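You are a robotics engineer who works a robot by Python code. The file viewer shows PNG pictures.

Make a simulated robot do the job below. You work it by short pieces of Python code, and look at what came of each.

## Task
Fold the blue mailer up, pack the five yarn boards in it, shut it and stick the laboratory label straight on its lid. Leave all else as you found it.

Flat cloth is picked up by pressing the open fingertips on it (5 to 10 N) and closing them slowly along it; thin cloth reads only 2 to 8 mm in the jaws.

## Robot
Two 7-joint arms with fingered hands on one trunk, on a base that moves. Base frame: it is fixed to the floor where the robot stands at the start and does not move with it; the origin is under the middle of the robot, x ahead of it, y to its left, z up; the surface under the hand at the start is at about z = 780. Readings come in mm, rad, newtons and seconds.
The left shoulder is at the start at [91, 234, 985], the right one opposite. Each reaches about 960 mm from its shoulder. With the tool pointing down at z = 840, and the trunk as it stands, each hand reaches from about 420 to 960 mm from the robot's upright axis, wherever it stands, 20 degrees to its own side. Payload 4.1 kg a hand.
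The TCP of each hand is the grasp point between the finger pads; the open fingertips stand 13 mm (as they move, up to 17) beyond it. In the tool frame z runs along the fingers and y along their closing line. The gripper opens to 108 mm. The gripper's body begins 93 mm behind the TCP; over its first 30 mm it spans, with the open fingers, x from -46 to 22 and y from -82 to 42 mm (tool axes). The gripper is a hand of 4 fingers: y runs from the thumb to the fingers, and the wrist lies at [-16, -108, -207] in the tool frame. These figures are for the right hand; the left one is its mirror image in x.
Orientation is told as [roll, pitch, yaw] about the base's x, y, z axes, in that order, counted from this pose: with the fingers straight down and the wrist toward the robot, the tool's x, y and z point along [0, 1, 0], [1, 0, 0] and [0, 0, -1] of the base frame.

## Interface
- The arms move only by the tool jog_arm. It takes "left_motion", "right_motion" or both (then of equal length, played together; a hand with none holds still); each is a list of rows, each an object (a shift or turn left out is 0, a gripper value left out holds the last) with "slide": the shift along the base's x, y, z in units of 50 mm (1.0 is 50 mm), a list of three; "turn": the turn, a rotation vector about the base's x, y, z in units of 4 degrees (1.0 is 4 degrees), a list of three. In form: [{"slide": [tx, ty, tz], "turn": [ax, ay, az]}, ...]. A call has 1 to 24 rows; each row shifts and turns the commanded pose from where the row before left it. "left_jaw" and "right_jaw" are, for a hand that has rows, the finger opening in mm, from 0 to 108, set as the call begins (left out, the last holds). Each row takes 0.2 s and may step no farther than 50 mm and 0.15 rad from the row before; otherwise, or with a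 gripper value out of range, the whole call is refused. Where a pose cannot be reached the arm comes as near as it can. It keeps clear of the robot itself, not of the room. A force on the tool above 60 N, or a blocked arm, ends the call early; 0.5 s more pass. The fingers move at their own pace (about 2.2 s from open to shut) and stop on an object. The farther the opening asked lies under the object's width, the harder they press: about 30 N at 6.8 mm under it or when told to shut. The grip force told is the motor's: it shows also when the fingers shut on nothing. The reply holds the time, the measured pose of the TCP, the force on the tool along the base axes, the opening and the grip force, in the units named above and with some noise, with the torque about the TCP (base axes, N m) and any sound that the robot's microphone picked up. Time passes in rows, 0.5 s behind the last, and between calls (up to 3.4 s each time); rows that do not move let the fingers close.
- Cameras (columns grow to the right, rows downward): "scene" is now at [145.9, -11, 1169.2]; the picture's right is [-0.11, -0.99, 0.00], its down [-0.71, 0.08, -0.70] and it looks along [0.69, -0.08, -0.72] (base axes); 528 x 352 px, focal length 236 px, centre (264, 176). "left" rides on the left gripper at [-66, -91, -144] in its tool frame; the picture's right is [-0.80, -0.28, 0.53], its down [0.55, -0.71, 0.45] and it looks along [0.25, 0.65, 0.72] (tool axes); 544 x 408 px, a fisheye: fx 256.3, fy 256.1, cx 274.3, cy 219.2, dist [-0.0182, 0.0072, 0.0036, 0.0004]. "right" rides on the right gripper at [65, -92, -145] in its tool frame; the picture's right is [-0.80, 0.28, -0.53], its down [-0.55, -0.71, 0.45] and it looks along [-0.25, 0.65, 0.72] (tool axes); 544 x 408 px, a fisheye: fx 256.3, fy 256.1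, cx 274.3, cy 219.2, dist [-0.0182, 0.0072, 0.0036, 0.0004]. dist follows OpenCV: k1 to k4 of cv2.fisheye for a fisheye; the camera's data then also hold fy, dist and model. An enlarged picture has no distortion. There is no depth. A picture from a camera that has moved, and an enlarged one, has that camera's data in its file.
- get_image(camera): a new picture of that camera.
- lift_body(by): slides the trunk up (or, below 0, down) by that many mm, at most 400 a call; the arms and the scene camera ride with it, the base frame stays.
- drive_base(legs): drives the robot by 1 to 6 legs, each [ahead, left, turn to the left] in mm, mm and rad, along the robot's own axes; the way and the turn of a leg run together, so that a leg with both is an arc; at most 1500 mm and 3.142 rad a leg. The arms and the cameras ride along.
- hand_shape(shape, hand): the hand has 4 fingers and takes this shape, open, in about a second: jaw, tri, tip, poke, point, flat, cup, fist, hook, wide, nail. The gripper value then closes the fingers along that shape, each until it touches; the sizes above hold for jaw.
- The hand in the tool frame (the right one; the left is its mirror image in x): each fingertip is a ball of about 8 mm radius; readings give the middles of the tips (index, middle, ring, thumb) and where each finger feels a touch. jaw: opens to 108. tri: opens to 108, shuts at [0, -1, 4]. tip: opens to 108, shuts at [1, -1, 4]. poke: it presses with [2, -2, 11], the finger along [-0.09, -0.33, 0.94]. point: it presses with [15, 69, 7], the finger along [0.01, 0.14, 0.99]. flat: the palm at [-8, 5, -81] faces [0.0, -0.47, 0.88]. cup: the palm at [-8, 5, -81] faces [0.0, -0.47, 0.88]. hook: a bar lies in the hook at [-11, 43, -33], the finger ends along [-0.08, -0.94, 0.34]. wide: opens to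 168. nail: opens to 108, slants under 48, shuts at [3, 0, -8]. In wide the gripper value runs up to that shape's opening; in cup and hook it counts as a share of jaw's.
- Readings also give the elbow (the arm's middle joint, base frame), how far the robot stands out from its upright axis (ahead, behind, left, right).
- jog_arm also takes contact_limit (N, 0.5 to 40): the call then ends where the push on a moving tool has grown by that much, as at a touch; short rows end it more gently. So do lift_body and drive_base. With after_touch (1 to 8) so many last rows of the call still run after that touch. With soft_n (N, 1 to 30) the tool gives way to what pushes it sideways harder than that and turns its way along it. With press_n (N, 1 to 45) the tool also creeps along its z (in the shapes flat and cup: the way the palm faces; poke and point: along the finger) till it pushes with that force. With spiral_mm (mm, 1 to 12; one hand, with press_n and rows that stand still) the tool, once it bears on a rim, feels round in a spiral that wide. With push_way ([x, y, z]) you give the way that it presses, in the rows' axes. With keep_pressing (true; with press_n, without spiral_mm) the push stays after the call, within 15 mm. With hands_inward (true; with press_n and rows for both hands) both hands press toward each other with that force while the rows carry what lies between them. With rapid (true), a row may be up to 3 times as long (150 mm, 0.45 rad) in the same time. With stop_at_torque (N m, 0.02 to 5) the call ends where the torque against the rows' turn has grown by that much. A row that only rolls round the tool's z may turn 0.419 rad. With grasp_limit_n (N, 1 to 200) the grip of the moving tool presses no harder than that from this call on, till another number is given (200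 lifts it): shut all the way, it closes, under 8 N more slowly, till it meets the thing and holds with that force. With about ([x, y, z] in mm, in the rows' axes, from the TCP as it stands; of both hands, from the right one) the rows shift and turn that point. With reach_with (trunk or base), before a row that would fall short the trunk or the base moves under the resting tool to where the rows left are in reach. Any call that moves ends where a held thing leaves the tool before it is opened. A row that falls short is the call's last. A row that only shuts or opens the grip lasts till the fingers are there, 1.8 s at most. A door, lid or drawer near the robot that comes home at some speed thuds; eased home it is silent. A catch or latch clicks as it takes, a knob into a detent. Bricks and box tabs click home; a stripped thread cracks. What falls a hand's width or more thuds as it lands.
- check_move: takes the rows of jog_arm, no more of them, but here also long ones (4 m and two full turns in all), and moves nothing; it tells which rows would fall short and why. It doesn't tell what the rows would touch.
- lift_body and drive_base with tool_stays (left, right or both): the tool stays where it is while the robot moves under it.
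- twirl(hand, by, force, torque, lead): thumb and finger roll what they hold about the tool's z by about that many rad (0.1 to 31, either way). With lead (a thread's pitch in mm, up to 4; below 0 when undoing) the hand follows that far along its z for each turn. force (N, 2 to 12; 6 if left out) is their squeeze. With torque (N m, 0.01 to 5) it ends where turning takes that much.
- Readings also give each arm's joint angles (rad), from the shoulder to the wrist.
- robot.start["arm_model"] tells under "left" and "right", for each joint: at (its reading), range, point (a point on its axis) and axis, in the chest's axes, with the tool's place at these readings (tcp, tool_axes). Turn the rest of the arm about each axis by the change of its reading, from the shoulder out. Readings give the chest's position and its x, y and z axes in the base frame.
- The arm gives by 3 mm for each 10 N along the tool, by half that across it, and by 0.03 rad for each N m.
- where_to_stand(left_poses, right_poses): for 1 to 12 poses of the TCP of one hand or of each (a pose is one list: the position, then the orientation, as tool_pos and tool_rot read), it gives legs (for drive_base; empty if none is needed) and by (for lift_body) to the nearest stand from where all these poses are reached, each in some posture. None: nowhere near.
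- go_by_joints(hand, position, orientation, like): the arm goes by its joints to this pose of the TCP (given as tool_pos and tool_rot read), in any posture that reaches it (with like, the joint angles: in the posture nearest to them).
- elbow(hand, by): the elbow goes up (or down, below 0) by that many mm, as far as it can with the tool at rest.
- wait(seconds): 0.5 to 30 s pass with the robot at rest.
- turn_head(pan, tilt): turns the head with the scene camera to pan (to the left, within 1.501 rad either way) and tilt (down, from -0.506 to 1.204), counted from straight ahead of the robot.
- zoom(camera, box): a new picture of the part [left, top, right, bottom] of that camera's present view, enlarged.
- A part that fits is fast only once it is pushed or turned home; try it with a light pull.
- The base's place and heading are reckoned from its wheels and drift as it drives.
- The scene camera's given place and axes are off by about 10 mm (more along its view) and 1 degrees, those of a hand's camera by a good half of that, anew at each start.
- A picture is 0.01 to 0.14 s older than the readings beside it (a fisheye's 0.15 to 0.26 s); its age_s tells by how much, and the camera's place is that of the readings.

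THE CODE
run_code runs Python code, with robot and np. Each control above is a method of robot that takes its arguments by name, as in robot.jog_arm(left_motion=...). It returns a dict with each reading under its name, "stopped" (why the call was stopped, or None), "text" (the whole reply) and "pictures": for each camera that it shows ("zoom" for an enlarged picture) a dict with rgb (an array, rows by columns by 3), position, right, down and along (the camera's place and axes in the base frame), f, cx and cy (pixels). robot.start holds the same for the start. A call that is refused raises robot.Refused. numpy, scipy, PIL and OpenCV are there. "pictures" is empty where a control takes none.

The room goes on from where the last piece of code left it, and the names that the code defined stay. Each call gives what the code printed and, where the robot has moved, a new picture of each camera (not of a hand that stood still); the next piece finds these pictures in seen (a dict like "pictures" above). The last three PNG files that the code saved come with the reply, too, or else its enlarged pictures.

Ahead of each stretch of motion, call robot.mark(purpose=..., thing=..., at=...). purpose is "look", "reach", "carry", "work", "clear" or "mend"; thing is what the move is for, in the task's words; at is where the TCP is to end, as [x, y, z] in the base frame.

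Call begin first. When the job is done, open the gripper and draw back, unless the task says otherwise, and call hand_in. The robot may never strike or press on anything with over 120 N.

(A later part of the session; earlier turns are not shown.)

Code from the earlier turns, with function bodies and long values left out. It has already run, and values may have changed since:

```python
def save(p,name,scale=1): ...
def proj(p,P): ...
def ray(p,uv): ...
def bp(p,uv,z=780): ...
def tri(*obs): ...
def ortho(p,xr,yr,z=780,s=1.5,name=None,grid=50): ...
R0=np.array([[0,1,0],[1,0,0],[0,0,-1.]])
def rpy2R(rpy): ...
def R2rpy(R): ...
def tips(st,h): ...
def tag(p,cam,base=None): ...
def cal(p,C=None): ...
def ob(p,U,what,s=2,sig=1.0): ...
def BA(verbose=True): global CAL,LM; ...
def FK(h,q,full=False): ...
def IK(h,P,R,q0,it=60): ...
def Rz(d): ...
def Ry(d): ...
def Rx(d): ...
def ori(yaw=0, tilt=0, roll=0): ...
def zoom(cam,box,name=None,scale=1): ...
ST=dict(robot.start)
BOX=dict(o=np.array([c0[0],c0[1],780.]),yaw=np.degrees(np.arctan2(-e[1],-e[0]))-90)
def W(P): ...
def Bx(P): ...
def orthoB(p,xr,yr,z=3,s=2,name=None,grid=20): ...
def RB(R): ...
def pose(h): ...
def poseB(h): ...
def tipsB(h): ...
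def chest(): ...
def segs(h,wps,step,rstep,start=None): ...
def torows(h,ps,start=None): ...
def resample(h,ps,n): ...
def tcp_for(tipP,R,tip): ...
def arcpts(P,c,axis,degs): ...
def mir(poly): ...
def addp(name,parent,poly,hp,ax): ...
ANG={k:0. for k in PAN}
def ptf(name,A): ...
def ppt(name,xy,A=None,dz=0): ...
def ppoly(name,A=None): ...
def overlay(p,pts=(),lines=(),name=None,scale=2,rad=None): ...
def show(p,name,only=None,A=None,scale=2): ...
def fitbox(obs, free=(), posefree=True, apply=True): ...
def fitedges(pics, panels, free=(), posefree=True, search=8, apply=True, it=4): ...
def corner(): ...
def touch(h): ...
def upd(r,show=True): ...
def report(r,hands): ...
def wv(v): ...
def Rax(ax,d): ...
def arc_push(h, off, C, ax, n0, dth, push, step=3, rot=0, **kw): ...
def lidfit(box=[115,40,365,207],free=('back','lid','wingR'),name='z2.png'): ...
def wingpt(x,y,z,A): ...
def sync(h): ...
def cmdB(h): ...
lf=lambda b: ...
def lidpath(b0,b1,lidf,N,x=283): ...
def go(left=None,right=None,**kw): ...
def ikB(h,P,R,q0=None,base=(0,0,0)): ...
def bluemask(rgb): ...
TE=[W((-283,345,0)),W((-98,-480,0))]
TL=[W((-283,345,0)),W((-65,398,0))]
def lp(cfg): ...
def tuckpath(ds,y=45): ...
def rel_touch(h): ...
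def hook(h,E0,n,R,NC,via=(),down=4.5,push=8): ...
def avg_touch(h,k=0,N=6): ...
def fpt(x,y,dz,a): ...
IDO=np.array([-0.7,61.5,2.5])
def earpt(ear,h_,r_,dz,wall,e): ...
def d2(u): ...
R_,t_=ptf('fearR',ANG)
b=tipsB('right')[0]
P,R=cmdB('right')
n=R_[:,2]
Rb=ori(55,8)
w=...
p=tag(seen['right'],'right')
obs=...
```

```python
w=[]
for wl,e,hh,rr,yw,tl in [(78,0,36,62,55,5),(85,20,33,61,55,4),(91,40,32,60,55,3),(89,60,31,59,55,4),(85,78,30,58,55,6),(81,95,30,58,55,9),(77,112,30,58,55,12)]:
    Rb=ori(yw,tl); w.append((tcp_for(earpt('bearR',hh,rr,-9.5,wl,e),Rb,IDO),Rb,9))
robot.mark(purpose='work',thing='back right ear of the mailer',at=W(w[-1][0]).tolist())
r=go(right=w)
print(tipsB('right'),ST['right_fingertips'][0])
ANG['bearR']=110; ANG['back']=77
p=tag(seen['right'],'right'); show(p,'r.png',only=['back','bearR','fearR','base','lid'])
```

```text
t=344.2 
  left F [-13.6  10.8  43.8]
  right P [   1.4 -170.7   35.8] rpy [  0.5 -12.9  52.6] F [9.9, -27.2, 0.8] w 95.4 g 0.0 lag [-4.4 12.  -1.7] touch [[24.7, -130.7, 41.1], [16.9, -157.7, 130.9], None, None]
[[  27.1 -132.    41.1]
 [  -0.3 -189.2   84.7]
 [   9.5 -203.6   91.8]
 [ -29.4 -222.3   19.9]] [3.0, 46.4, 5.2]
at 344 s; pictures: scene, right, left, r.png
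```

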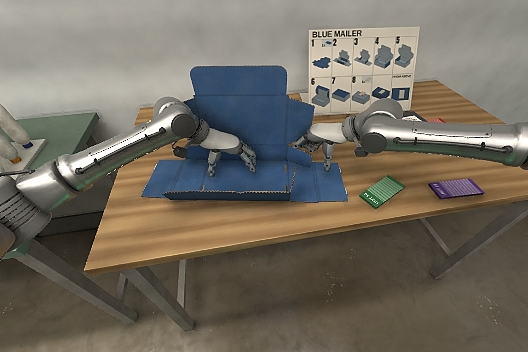

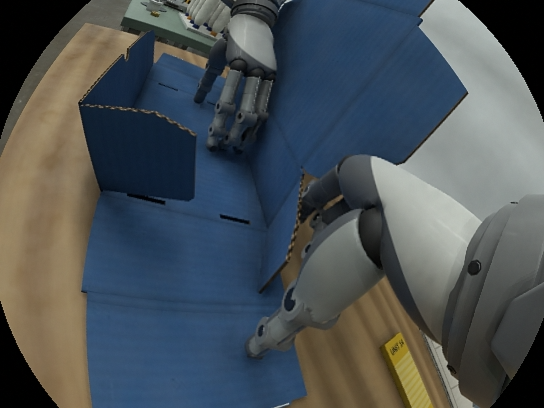

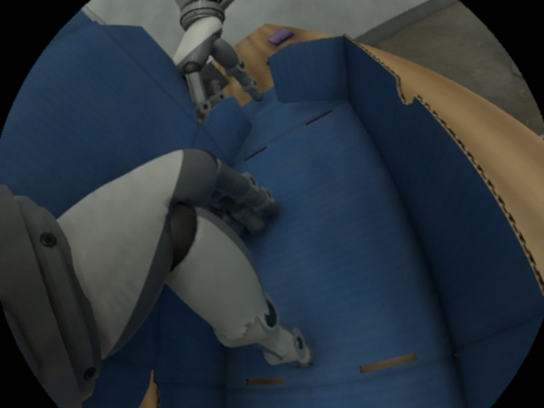

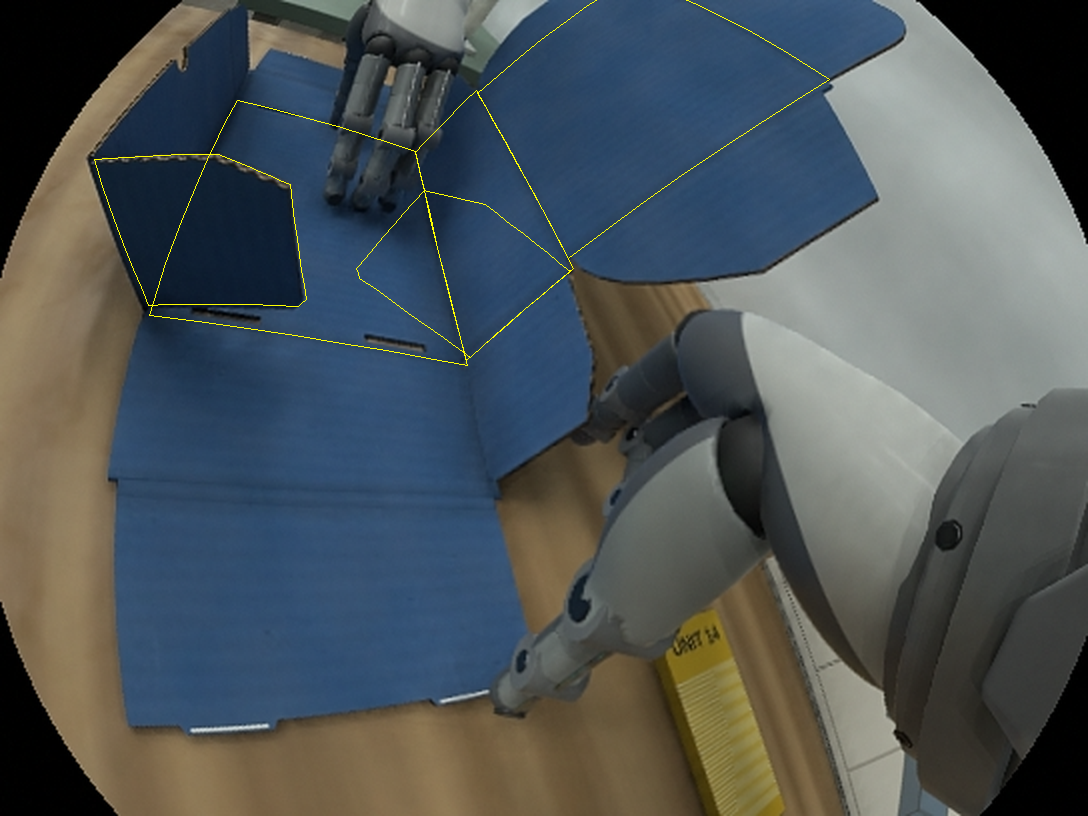

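```python
p=tag(seen['right'],'right'); pl=tag(seen['left'],'left'); ps=tag(seen['scene'],'scene')
old=(BOX['o'].copy(),BOX['yaw'])
ANG['bearR']=35; ANG['back']=90
obs=[(p,d2((80,102)),'front',(-158.3,-122.3)),(p,d2((100,191)),'front',(-81.5,-122.3)),(p,d2((194,199)),'fearR',(-86,-197)),(p,d2((196,135)),'fearR',(-140,-199)),
(p,d2((82,291)),'outR',(-83,-202.5)),(p,d2((303,171)),'back',(158,-122.3)),(p,d2((260,292)),'bearR',(86,-197)),(p,d2((267,228)),'back',(81.5,-122.3)),(p,d2((305,397)),'inR',(75.7,-283)),
(p,d2((467,92)),'wingR',(287.5,-182)),(p,d2((402,163)),'wingR',(228.5,-182)),(p,d2((161,54)),'inL',(-75.7,283))]
fitbox(obs,free=['front','fearR','back','bearR','lid','wingR'],posefree=True,apply=True)
show(p,'r.png'); show(pl,'l.png'); show(ps,'s.png')
print(BOX,poseB('right'),tipsB('right'),touch('right'),poseB('left'),tipsB('left'))
```

```text
shift [-20.83, 18.61, -8.87] {'front': 69.0, 'fearR': 80.7, 'back': 100.3, 'bearR': 20.0, 'lid': -3.1, 'wingR': -3.8} res [2.3, 1.7, 4.9, 1.0, 4.1, 5.0, 0.1, 2.1, 5.8, 2.3, 1.1, 0.4]
{'o': array([584.9, 236.7, 780. ]), 'yaw': np.float64(-32.237132452827154)} (array([  51.1, -183.6,   35.8]), array([[-0.9,  0.5,  0.1],
       [ 0.5,  0.9,  0.2],
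       [ 0. ,  0.2, -1. ]])) [[  70.6 -141.4   41.1]
 [  52.4 -202.2   84.7]
 [  64.2 -214.9   91.8]
 [  28.7 -239.4   19.9]] [[68.0, -140.5, 41.1], [64.4, -168.4, 130.9], None, None] (array([19.8, 39.1, 14.8]), array([[ 1. ,  0.2,  0. ],
       [ 0.2, -1. , -0. ],
       [ 0. ,  0.1, -1. ]])) [[ 25.6 -22.6  13.2]
 [ 43.9 -11.9  13.3]
 [ 61.2 -14.6  18.6]
 [ 11.8  99.6  11.1]]
at 344 s; pictures: r.png, l.png, s.png
```

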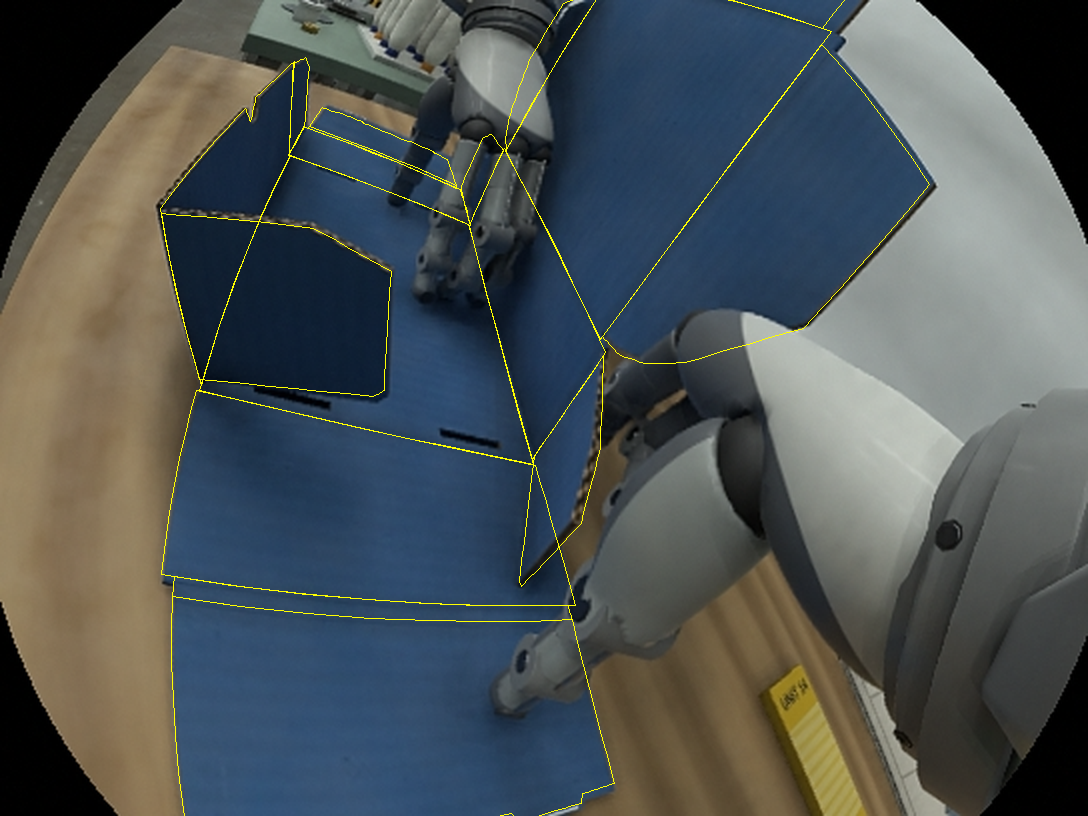

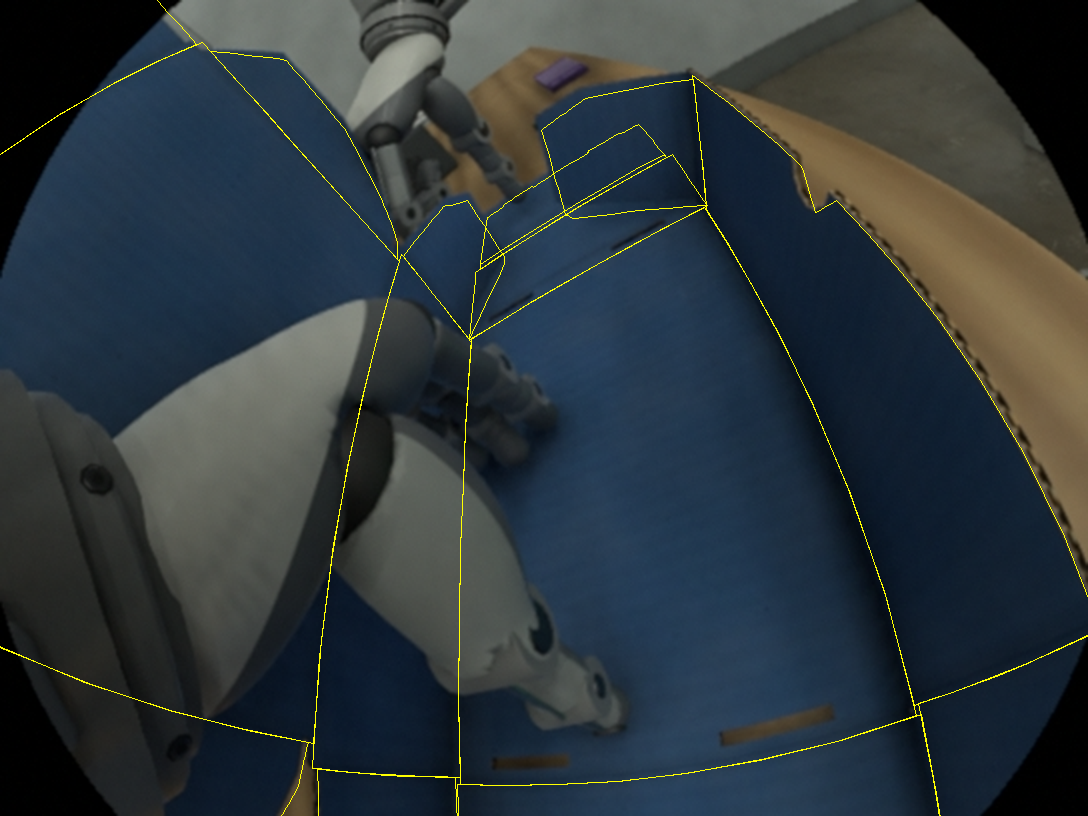

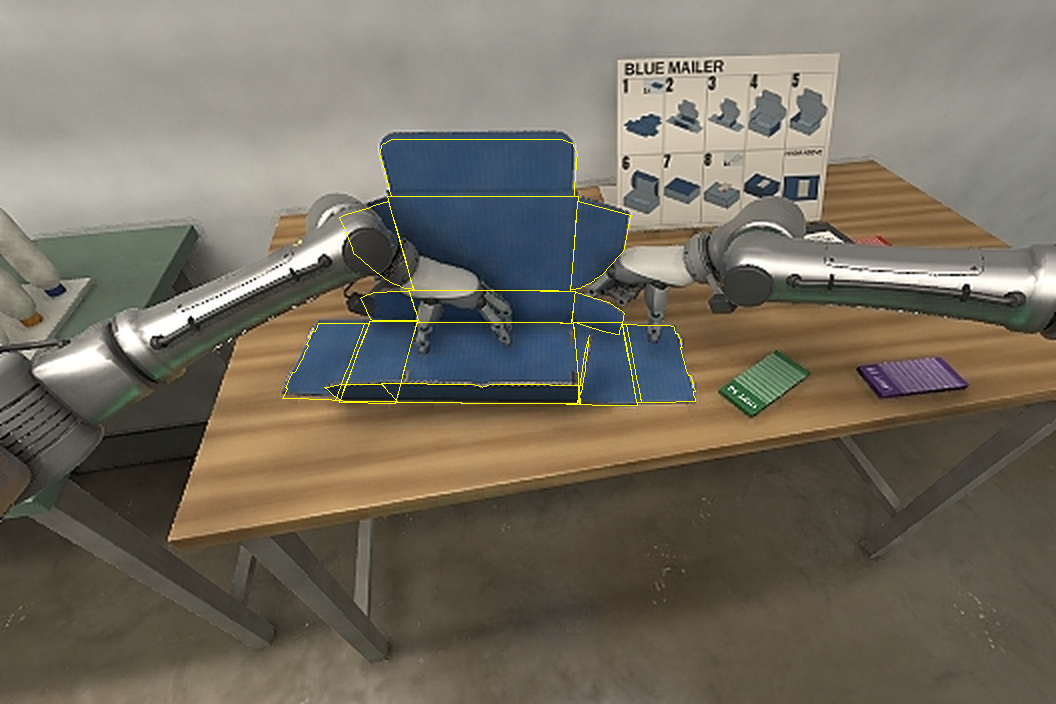

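```python
P,R=cmdB('right'); print(P, Bx(chest()[0]))
R1=ori(72,3,4); R2=ori(80,-4,10)
w=[(P+[8,-28,0],R,10),(tcp_for([100,-184,36],R1,IDO),R1,16),(tcp_for([105,-187,17],R2,IDO),R2,10)]
for P_,R_,_ in w: print(ikB('right',P_,R_))
robot.mark(purpose='mend',thing='back right ear of the mailer',at=W(w[-1][0]).tolist())
r=go(right=w)
print(tipsB('right'),ST['right_fingertips'][0])
```

```text
[  45.  -172.4   34.1] [-626.9  -66.7  311.8]
(array([ 1. ,  1.2, -1.2,  1.9,  1.6, -0.5, -0.2]), 'err 0/0 margin 0.62(j4) elbow [-248. -566.  287.] wrist [   2. -341.  214.]')
(array([ 1. ,  1.1, -1. ,  1.6,  1.9, -1. , -0.6]), 'err 0/0 margin 0.92(j4) elbow [-222. -537.  275.] wrist [  73. -365.  235.]')
(array([ 1.1,  1. , -1. ,  1.3,  1.9, -1.3, -0.7]), 'err 0/0 margin 0.75(j6) elbow [-185. -485.  267.] wrist [ 129. -349.  232.]')
t=347.4 
  left F [ 2.4 -4.6 40.2]
  right P [  96.4 -247.5   24.7] rpy [10.1  3.7 80. ] F [-0.35, -0.57, 0.1] w 100.0 g 0.1 lag [-2.3  0.4 -0.8] touch None
[[ 106.7 -187.6   18.2]
 [ 114.3 -252.    73.6]
 [ 131.  -258.5   79.1]
 [  92.  -309.5   25.4]] [-0.2, 61.1, 2.6]
at 347 s; pictures: scene, right, left
```

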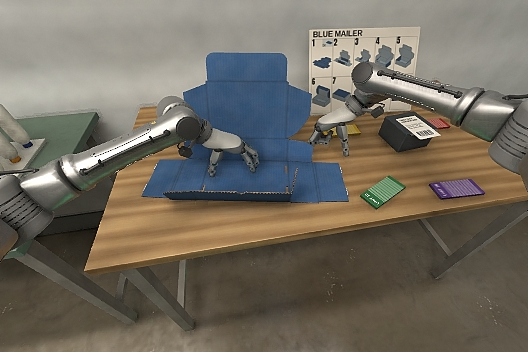

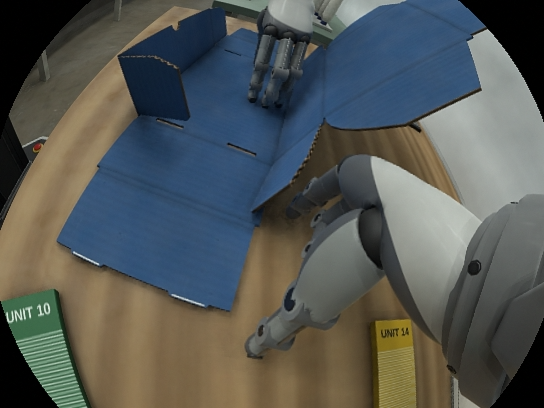

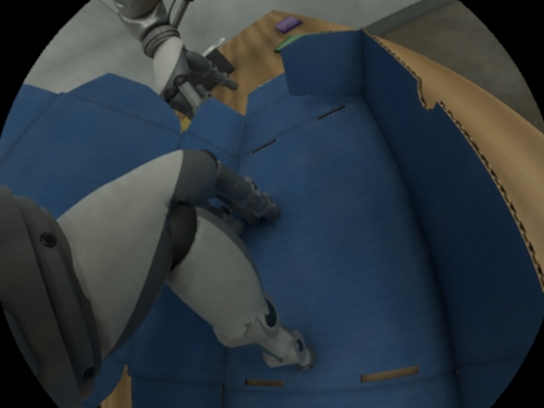

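```python
p=tag(seen['right'],'right'); pl=tag(seen['left'],'left'); ps=tag(seen['scene'],'scene')
ANG['bearR']=5; ANG['back']=78; ANG['wingR']=0
obs=[(p,d2((118,56)),'front',(-158.3,-122.3)),(p,d2((139,115)),'front',(-81.5,-122.3)),(p,d2((189,119)),'fearR',(-86,-197)),(p,d2((180,69)),'fearR',(-140,-199)),
(p,d2((97,166)),'outR',(-83,-202.5)),(p,d2((323,121)),'back',(158,-122.3)),(p,d2((252,211)),'bearR',(86,-197)),(p,d2((274,160)),'back',(81.5,-122.3)),(p,d2((231,310)),'inR',(75.7,-283)),(p,d2((57,241)),'inR',(-75.7,-283)),
(p,d2((481,89)),'wingR',(287.5,-182)),(p,d2((415,122)),'wingR',(228.5,-182)),(p,d2((257,224)),'outR',(83,-202.5)),
(ps,d2((141,195)),'inL',(-75.7,283)),(ps,d2((158,160)),'inL',(75.7,283)),(ps,d2((348,201)),'inR',(-75.7,-283)),(pl,d2((362,29)),'front',(-158.3,-122.3))]
fitbox(obs,free=['front','fearR','back','bearR','lid'],posefree=True,apply=True)
show(p,'r.png'); show(ps,'s.png')
print(BOX,poseB('right'),tipsB('right'),poseB('left'),tipsB('left'))
```

```text
shift [-1.04, -0.55, -0.42] {'front': 69.1, 'fearR': 78.4, 'back': 74.6, 'bearR': 8.7, 'lid': -9.4} res [1.7, 1.0, 0.2, 0.5, 1.0, 0.8, 0.5, 3.7, 1.0, 0.7, 0.9, 9.2, 3.1, 3.8, 2.6, 1.3, 0.5]
{'o': array([583.7, 236.8, 780. ]), 'yaw': np.float64(-32.66027118928892)} (array([  99.3, -246.3,   24.7]), array([[-1. ,  0.2, -0.2],
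       [ 0.2,  1. , -0. ],
       [ 0.2, -0.1, -1. ]])) [[ 109.2 -186.3   18.2]
 [ 117.2 -250.6   73.6]
 [ 133.9 -256.9   79.1]
 [  95.3 -308.3   25.4]] (array([22.8, 38.4, 12.6]), array([[ 1. ,  0.3,  0. ],
       [ 0.3, -1. , -0. ],
       [ 0. ,  0. , -1. ]])) [[ 32.5 -17.2   8.9]
 [ 49.8 -20.6  11.7]
 [ 67.4 -12.9  15. ]
 [ 11.8 101.3  10. ]]
at 347 s; pictures: r.png, s.png
```

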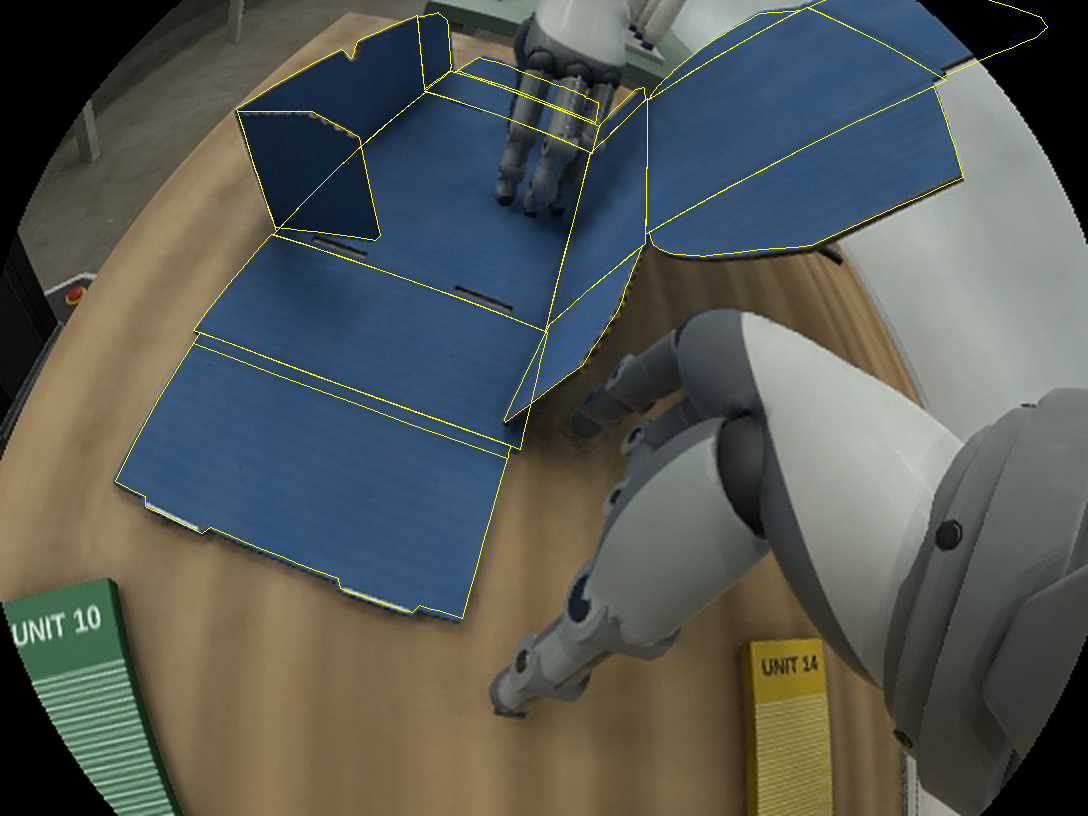

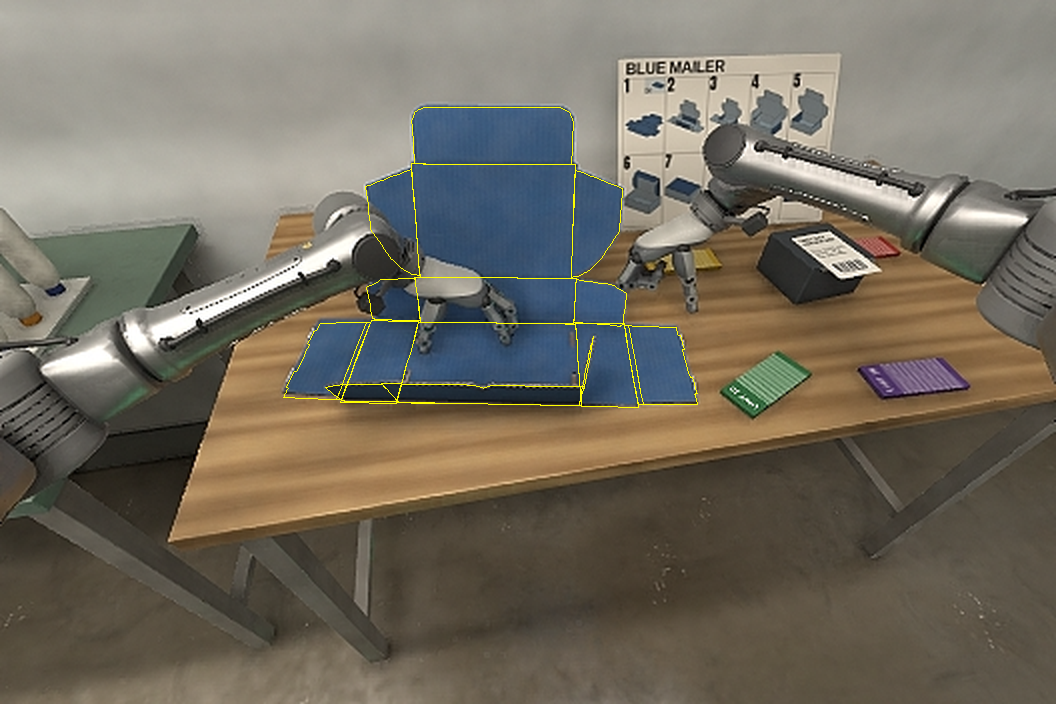

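```python
w=[]
for wl,e,hh,rr,yw,tl,ro in [(78,10,12,64,80,-4,10),(84,24,14,63,80,-4,10),(85,40,17,62,78,-3,9),(83,56,19,61,75,-2,7),(80,72,19,60,72,0,5)]:
    Rb=ori(yw,tl,ro); b=earpt('bearR',hh,rr,-9.5,wl,e); print(b); w.append((tcp_for(b,Rb,IDO),Rb,8))
robot.mark(purpose='work',thing='back right ear of the mailer',at=W(w[-1][0]).tolist())
r=go(right=w,contact_limit=4)
print(tipsB('right'),ST['right_fingertips'][0])
ANG['bearR']=72; ANG['back']=80
p=tag(robot.get_image(camera='right')['pictures']['right'],'right'); show(p,'r.png',only=['back','bearR','fearR','base','lid','wingR'])
```

```text
[  82.3 -187.    14.4]
[  66.1 -183.7   18. ]
[  50.5 -175.9   22.1]
[  38.9 -164.3   26.7]
[  31.5 -149.9   30.4]
t=351.9 
  left F [-0.1 -5.8 40.5]
  right P [  13.2 -209.1   33.5] rpy [ 5.3 -0.2 71.7] F [0.35, -0.73, 0.0] w 100.1 g 0.1 lag [-1.2  0.9 -0.5] touch [[23.4, -155.1, 45.4], None, None, None]
[[  28.9 -160.9   28.2]
 [  25.2 -217.9   83.6]
 [  40.3 -226.9   90.3]
 [   0.2 -269.8   30.5]] [-0.3, 50.7, 5.5]
at 352 s; pictures: scene, right, r.png
```

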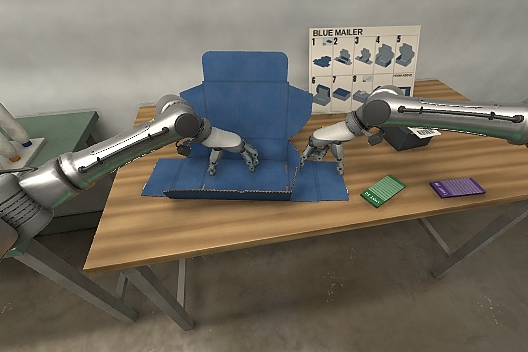

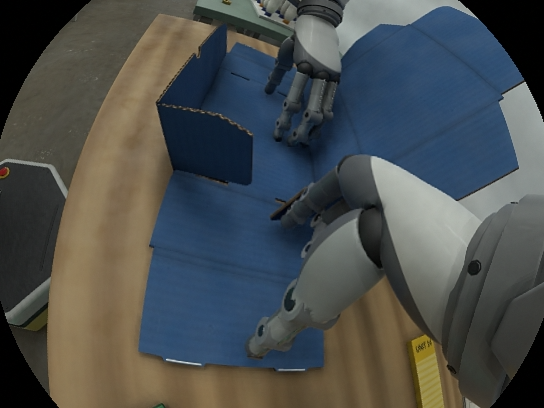

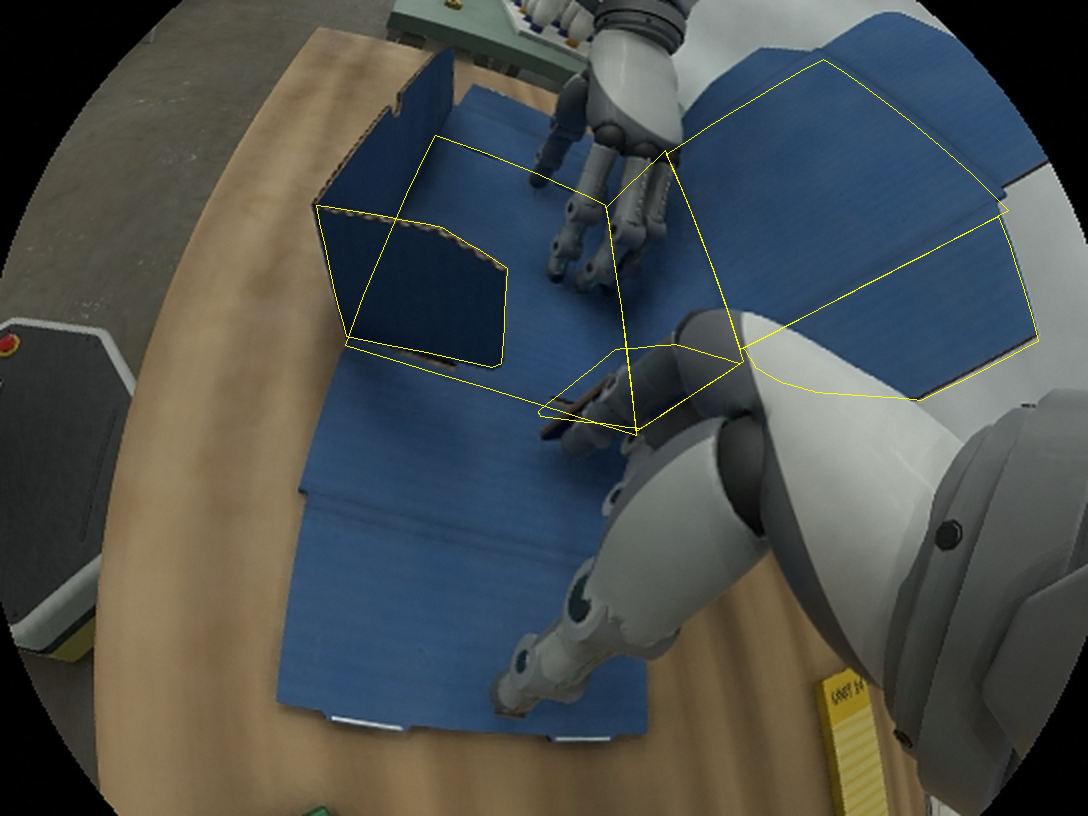

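```python
IDD=np.array([-0.3,50.5,5.3])
w=[]
for wl,e,hh,rr,yw,tl,ro in [(79,80,19,58,68,2,3),(76,100,20,57,62,5,1),(72,120,20,57,57,7,0),(69,139,21,57,55,8,0)]:
    Rb=ori(yw,tl,ro); b=earpt('bearR',hh,rr,-10.5,wl,e); print(b); w.append((tcp_for(b,Rb,IDD),Rb,8))
robot.mark(purpose='work',thing='back right ear of the mailer',at=W(w[-1][0]).tolist())
r=go(right=w,contact_limit=4)
print(tipsB('right'),ST['right_fingertips'][0])
ANG['bearR']=138; ANG['back']=70
p=tag(robot.get_image(camera='right')['pictures']['right'],'right'); show(p,'r.png',only=['back','bearR','fearR','base','lid','wingR'])
pl=tag(robot.get_image(camera='left')['pictures']['left'],'left'); show(pl,'l.png',only=['back','bearR','fearR','base','lid','wingR'])
```

```text
[  30.8 -142.7   31.5]
[  30.1 -122.7   35.7]
[  35.7 -102.9   38.2]
[ 46.7 -86.2  38.1]
t=356.7 
  left F [-1.4 -1.9 41.1]
  right P [  19.1 -128.6   37.4] rpy [ 0.4 -8.4 55.1] F [0.19, -0.47, 0.0] w 99.6 g 0.1 lag [-1.7  1.1 -1. ] touch [[55.1, -83.4, 34.3], None, None, None]
[[  47.2  -86.    38.3]
 [  20.4 -143.9   87.3]
 [  31.1 -157.4   94.9]
 [ -10.  -182.4   26.3]] [1.3, 50.6, 6.5]
at 357 s; pictures: scene, right, r.png, l.png
```

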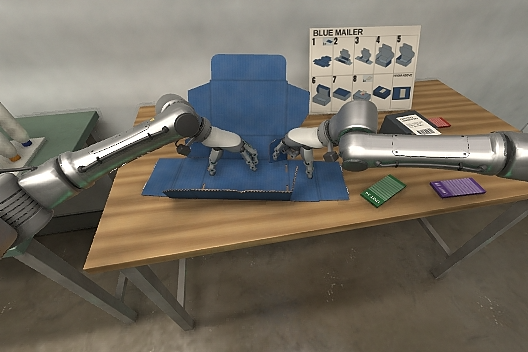

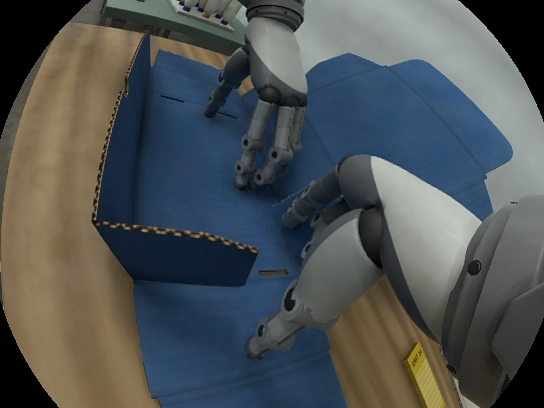

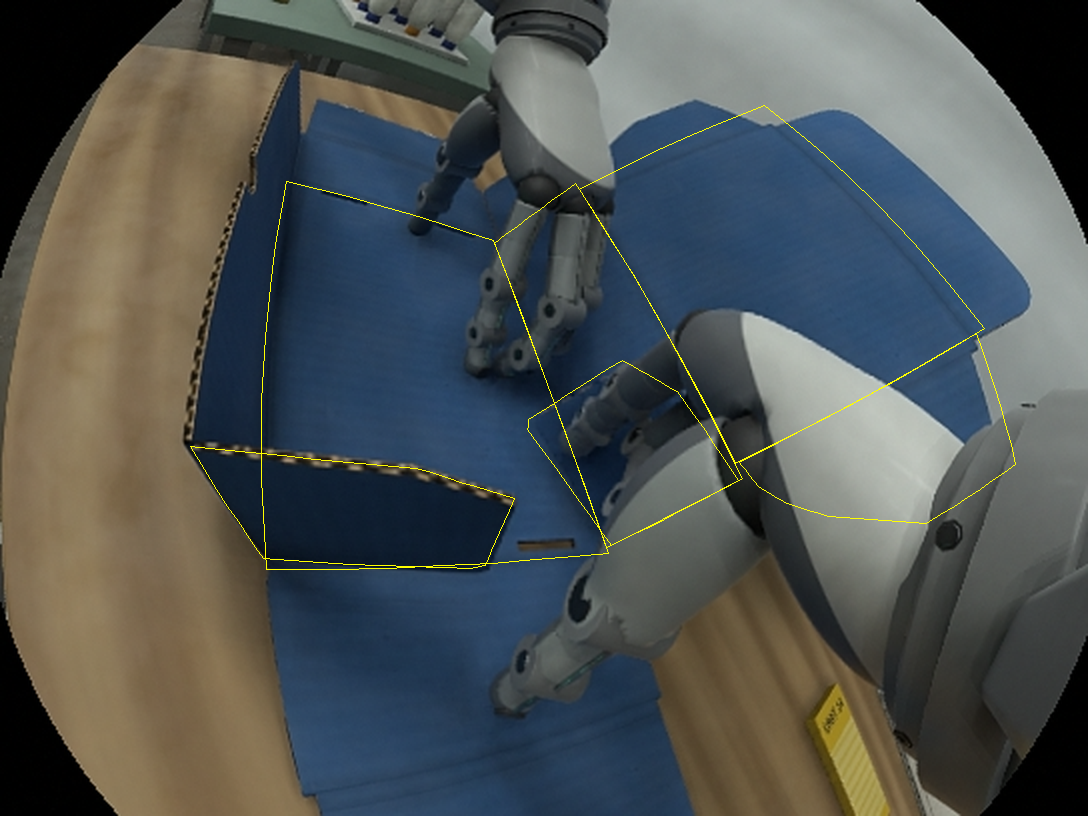

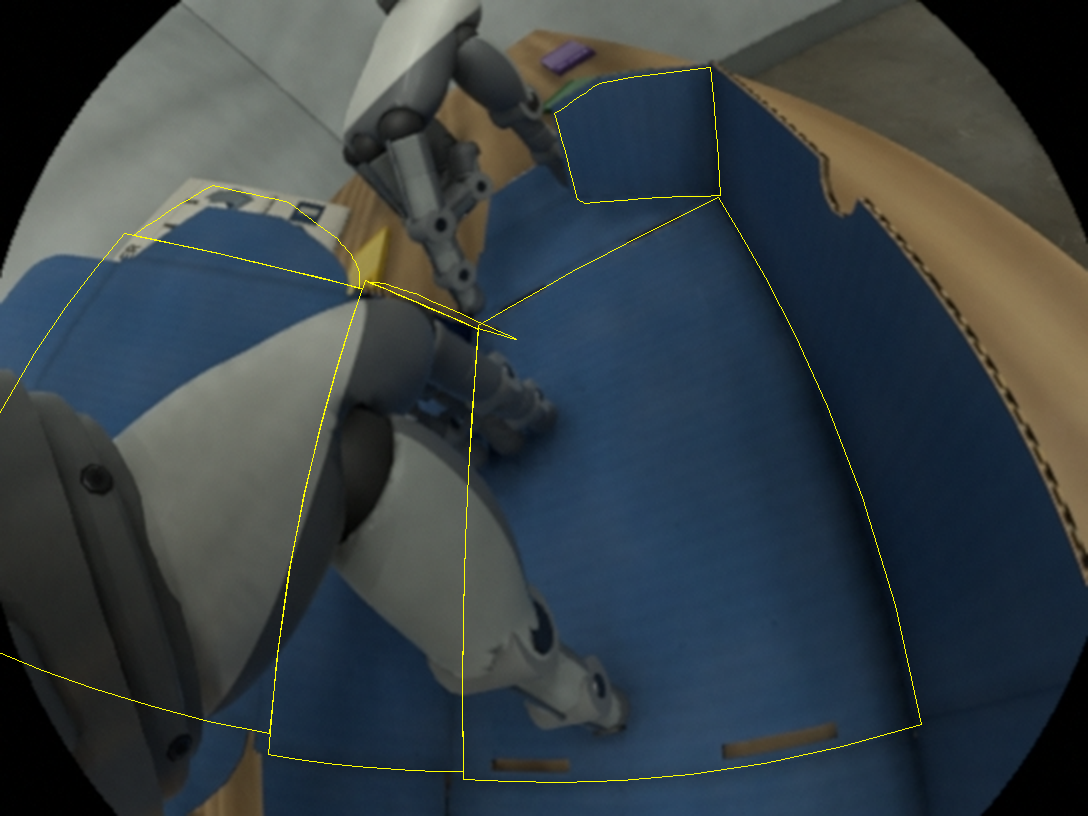

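```python
print('chest',Bx(chest()[0]))
for k,v in LM.items():
    try: print(k,Bx(np.array(v)).round())
    except Exception as e: print(k,v)
print('TE',Bx(np.array(TE)).round(),'TL',Bx(np.array(TL)).round())
NC=np.array([4.4,25.8,0.5]); TC=np.array([-4.5,-25.5,0])
for nm,R,off in [('idx-45',ori(-45,-10,0),NC),('idx-35',ori(-35,-10,0),NC),('thb133',ori(133,10,5),TC)]:
    for pt in [(0,-290,1),(0,-260,56),(0,-206,80)]:
        q,t=ikB('right',tcp_for(pt,R,off),R); print(nm,pt,np.round(q,2).tolist(),t)
def spin(t,s): return Rx(t)@Rz(s)@R0
IDJ=np.array([9,40,4.])
for t,s,pt in [(45,0,(30,-262,42)),(45,0,(30,-215,90)),(50,30,(20,-170,120)),(55,70,(0,-120,135)),(55,90,(-9,-90,130)),(30,90,(-9,-64,90)),(10,90,(-9,-67,60)),(0,90,(-9,-110,35))]:
    R=spin(t,s); q,tx=ikB('right',tcp_for(pt,R,IDJ),R); print(t,s,pt,np.round(q,2).tolist(),tx)
```

```text
chest [-626.3  -68.4  306.5]
b0_A [ 145. -286.    4.]
b0_B [  -5. -308.    4.]
b0_C [ -81. -233.    4.]
b0_D [ -96. -211.    4.]
b0_E [-109. -160.    4.]
b0_F [ 197. -194.    4.]
b0_G [ 339. -155.    4.]
b0_H [ 283. -164.    4.]
b0_I [ -35. -150.    4.]
b0_J [ 130. -126.    4.]
b0_K [-70.  95.   4.]
b0_L [ 95. 120.   4.]
b0_M [-144.   83.    4.]
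b0_N [290. 206.   4.]
b1_A [ 146. -280.    4.]
b1_B [  -3. -302.    4.]
b1_C [ -80. -229.    4.]
b1_D [ -96. -206.    4.]
b1_E [-108. -156.    4.]
b1_F [ 197. -187.    4.]
b1_G [ 340. -149.    4.]
b1_H [ 282. -158.    4.]
b1_I [ -35. -145.    4.]
b1_J [ 130. -121.    4.]
b1_K [-69.  99.   4.]
b1_L [ 95. 121.   4.]
b1_M [-143.   86.    4.]
b1_N [289. 212.   4.]
b1_O [-85. 257.   4.]
b1_P [ 64. 280.   4.]
b1_Q [-137.  165.    4.]
lab0_0 [ 217. -490.   75.]
lab0_1 [ 239. -563.   75.]
lab0_2 [ 130. -597.   73.]
lab0_3 [ 107. -524.   74.]
TE [[-272.  334.    0.]
 [-101. -494.    0.]] TL [[-272.  334.    0.]
 [ -53.  383.    0.]]
idx-45 (0, -290, 1) [1.07, 1.16, -1.31, 2.19, 0.95, -1.65, 2.22] err 0/0 margin 0.32(j4) elbow [-224. -545.  280.] wrist [ -82. -237.  229.]
idx-45 (0, -260, 56) [1.3, 1.16, -1.41, 2.22, 1.12, -1.66, 2.29] err 0/0 margin 0.29(j4) elbow [-203. -524.  338.] wrist [ -82. -207.  284.]
idx-45 (0, -206, 80) [1.47, 1.06, -1.51, 2.19, 1.23, -1.65, 2.39] err 0/0 margin 0.32(j4) elbow [-175. -477.  373.] wrist [ -82. -153.  308.]
idx-35 (0, -290, 1) [1.01, 1.19, -1.26, 2.21, 0.89, -1.58, 2.04] err 0/0 margin 0.30(j4) elbow [-237. -558.  274.] wrist [ -90. -252.  229.]
idx-35 (0, -260, 56) [1.23, 1.2, -1.36, 2.25, 1.05, -1.61, 2.11] err 0/0 margin 0.26(j4) elbow [-215. -538.  328.] wrist [ -90. -222.  284.]
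idx-35 (0, -206, 80) [1.41, 1.1, -1.45, 2.23, 1.15, -1.62, 2.21] err 0/0 margin 0.29(j4) elbow [-184. -494.  359.] wrist [ -90. -168.  308.]
thb133 (0, -290, 1) [1.05, 1.02, -1.01, 1.39, 2.23, -1.65, -1.59] err 0/0 margin 0.36(j6) elbow [-198. -508.  255.] wrist [ 102. -355.  189.]
thb133 (0, -260, 56) [1.13, 1.02, -0.99, 1.45, 2.28, -1.66, -1.47] err 0/0 margin 0.35(j6) elbow [-190. -502.  279.] wrist [ 102. -325.  244.]
thb133 (0, -206, 80) [1.17, 0.95, -0.97, 1.47, 2.27, -1.64, -1.36] err 0/0 margin 0.37(j6) elbow [-173. -475.  282.] wrist [ 102. -271.  268.]
45 0 (30, -262, 42) [0.34, 1.39, -0.73, 2.15, 0.78, -0.4, 1.55] err 0/0 margin 0.37(j4) elbow [-378. -643.  236.] wrist [-118. -429.  173.]
45 0 (30, -215, 90) [0.45, 1.35, -0.72, 2.23, 0.76, -0.58, 1.65] err 0/0 margin 0.28(j4) elbow [-352. -632.  235.] wrist [-118. -382.  221.]
50 30 (20, -170, 120) [0.49, 1.33, -0.81, 2.14, 0.96, -0.12, 1.05] err 0/0 margin 0.37(j4) elbow [-343. -626.  230.] wrist [ -96. -393.  182.]
55 70 (0, -120, 135) [1.04, 1.28, -1.59, 1.85, 0.76, 0.68, 0.77] err 0/0 margin 0.66(j4) elbow [-256. -578.  292.] wrist [ -27. -378.  135.]
55 90 (-9, -90, 130) [1.11, 1.15, -1.66, 1.66, 0.56, 0.89, 0.69] err 0/0 margin 0.85(j4) elbow [-221. -541.  281.] wrist [  16. -348.  130.]
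30 90 (-9, -64, 90) [0.76, 0.96, -0.64, 1.82, 2.01, -0.87, -0.83] err 0/0 margin 0.69(j4) elbow [-239. -527.  179.] wrist [  16. -298.  199.]
10 90 (-9, -67, 60) [1.11, 1.07, -1.09, 1.87, 1.87, -0.82, -0.58] err 0/0 margin 0.64(j4) elbow [-199. -515.  279.] wrist [  16. -250.  242.]
0 90 (-9, -110, 35) [1.17, 1.11, -1.2, 1.88, 1.81, -0.89, -0.54] err 0/0 margin 0.63(j4) elbow [-201. -519.  301.] wrist [  16. -258.  246.]
at 357 s; pictures: none, as the robot has not moved
```

```python
P,R=cmdB('right')
Rs=ori(-45,-10,0); E0=np.array([0,-283,0.8]); nR=np.array([0,-1.,0])
w1=[(P+[-10,-30,0],R,15),(P+[-10,-75,8],ori(48,5),25)]
w2=[((5,-250,50),ori(5,-3),30),(tcp_for(E0+12*nR+[0,0,22],Rs,NC),Rs,30)]
go(right=w1+w2,check=True)
robot.mark(purpose='reach',thing='right side panel of the mailer',at=W(w2[-1][0]).tolist())
r=go(right=w1+w2,right_jaw=40)
print(tipsB('right'),ST['right_fingertips'],ST['right_joint angles'])
ANG['bearR']=76; ANG['back']=72
p=tag(robot.get_image(camera='right')['pictures']['right'],'right'); show(p,'r.png')
pl=tag(robot.get_image(camera='left')['pictures']['left'],'left'); show(pl,'l.png',only=['back','bearR','fearR','base','lid','wingR','front'])
```

```text
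18 rows: every row is in reach
right fingertips at the last pose, as now bent (base frame): [[427.0, -38.0, 794.0], [408.0, 5.0, 859.0], [390.0, 3.0, 868.0], [396.0, 69.0, 816.0]]
t=363.6 
  left F [-2.6  0.5 44. ]
  right P [ -19.  -281.4   29.1] rpy [  0.2   9.7 -45.3] F [-0.29, 0.64, 0.5] w 40.0 g 0.0 lag [-2.1  1.2 -1.3] touch None
[[   1.6 -300.3   32.5]
 [ -22.8 -291.3   80.3]
 [ -36.1 -301.2   89. ]
 [ -38.3 -262.6   42.7]] [[1.3, 26.9, -8.1], [-9.5, -4.4, -51.2], [-25.9, -8.2, -59.5], [-0.5, -28.9, -8.8]] [0.955, 1.147, -1.105, 2.213, 0.942, -1.768, 2.154]
at 364 s; pictures: scene, right, r.png, l.png
```

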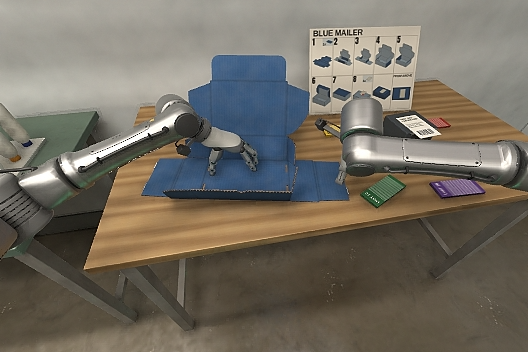

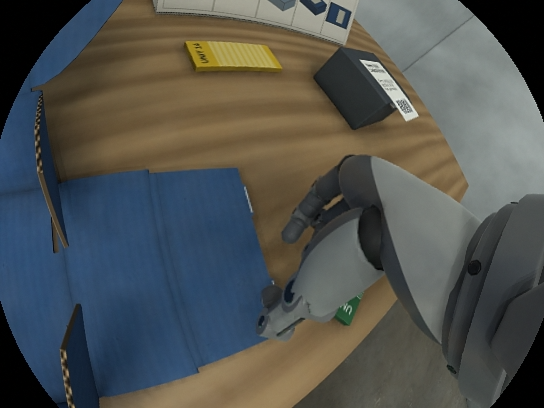

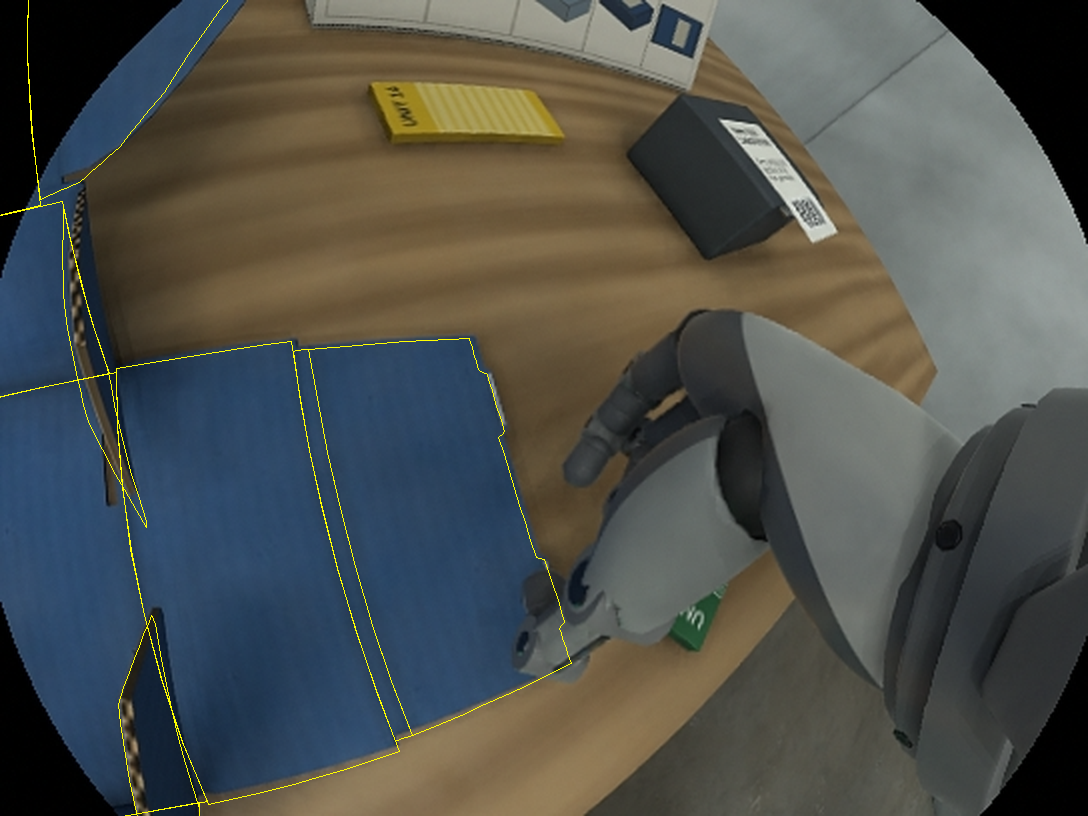

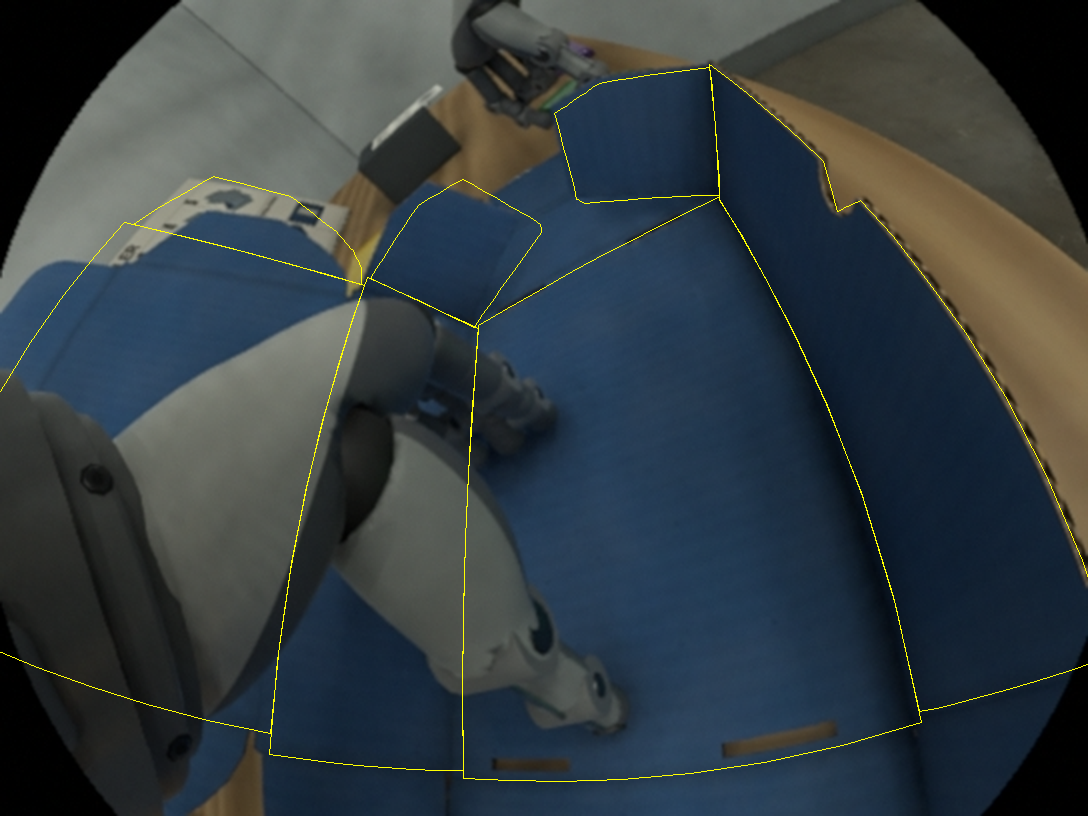

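```python
obs=[(p,(476,336),'inR',(75.7,-283)),(p,(296,338),'outR',(83,-202.5)),(p,(397,743),'outR',(-83,-202.5)),(p,(121,362),'back',(81.5,-122.3)),(p,(84,184),'back',(158,-122.3)),(p,(135,490),'bearR',(86,-197)),(p,(81,345),'bearR',(152.8,-174.4)),
(p,(158,608),'fearR',(-86,-197)),(p,(127,697),'fearR',(-140,-199)),(pl,(431,184),'bearR',(140,-199)),(pl,(512,203),'bearR',(86,-197)),(pl,(203,212),'wingR',(287.5,-182)),(pl,(288,224),'wingR',(228.5,-182)),(pl,(713,64),'front',(-158.3,-122.3))]
fitbox(obs,free=['front','fearR','back','bearR','lid'],posefree=True,apply=True)
show(p,'r.png')
o=orthoB(p,(-100,100),(-310,-180),z=2.3,s=4,name='o.png',grid=10)
```

```text
shift [5.8, -1.86, -0.93] {'front': 67.6, 'fearR': 77.2, 'back': 63.2, 'bearR': 76.4, 'lid': -9.1} res [0.5, 1.8, 1.4, 2.4, 3.7, 2.2, 47.7, 0.9, 0.6, 0.8, 10.5, 4.5, 2.1, 3.6]
at 364 s; pictures: r.png, o.png
```

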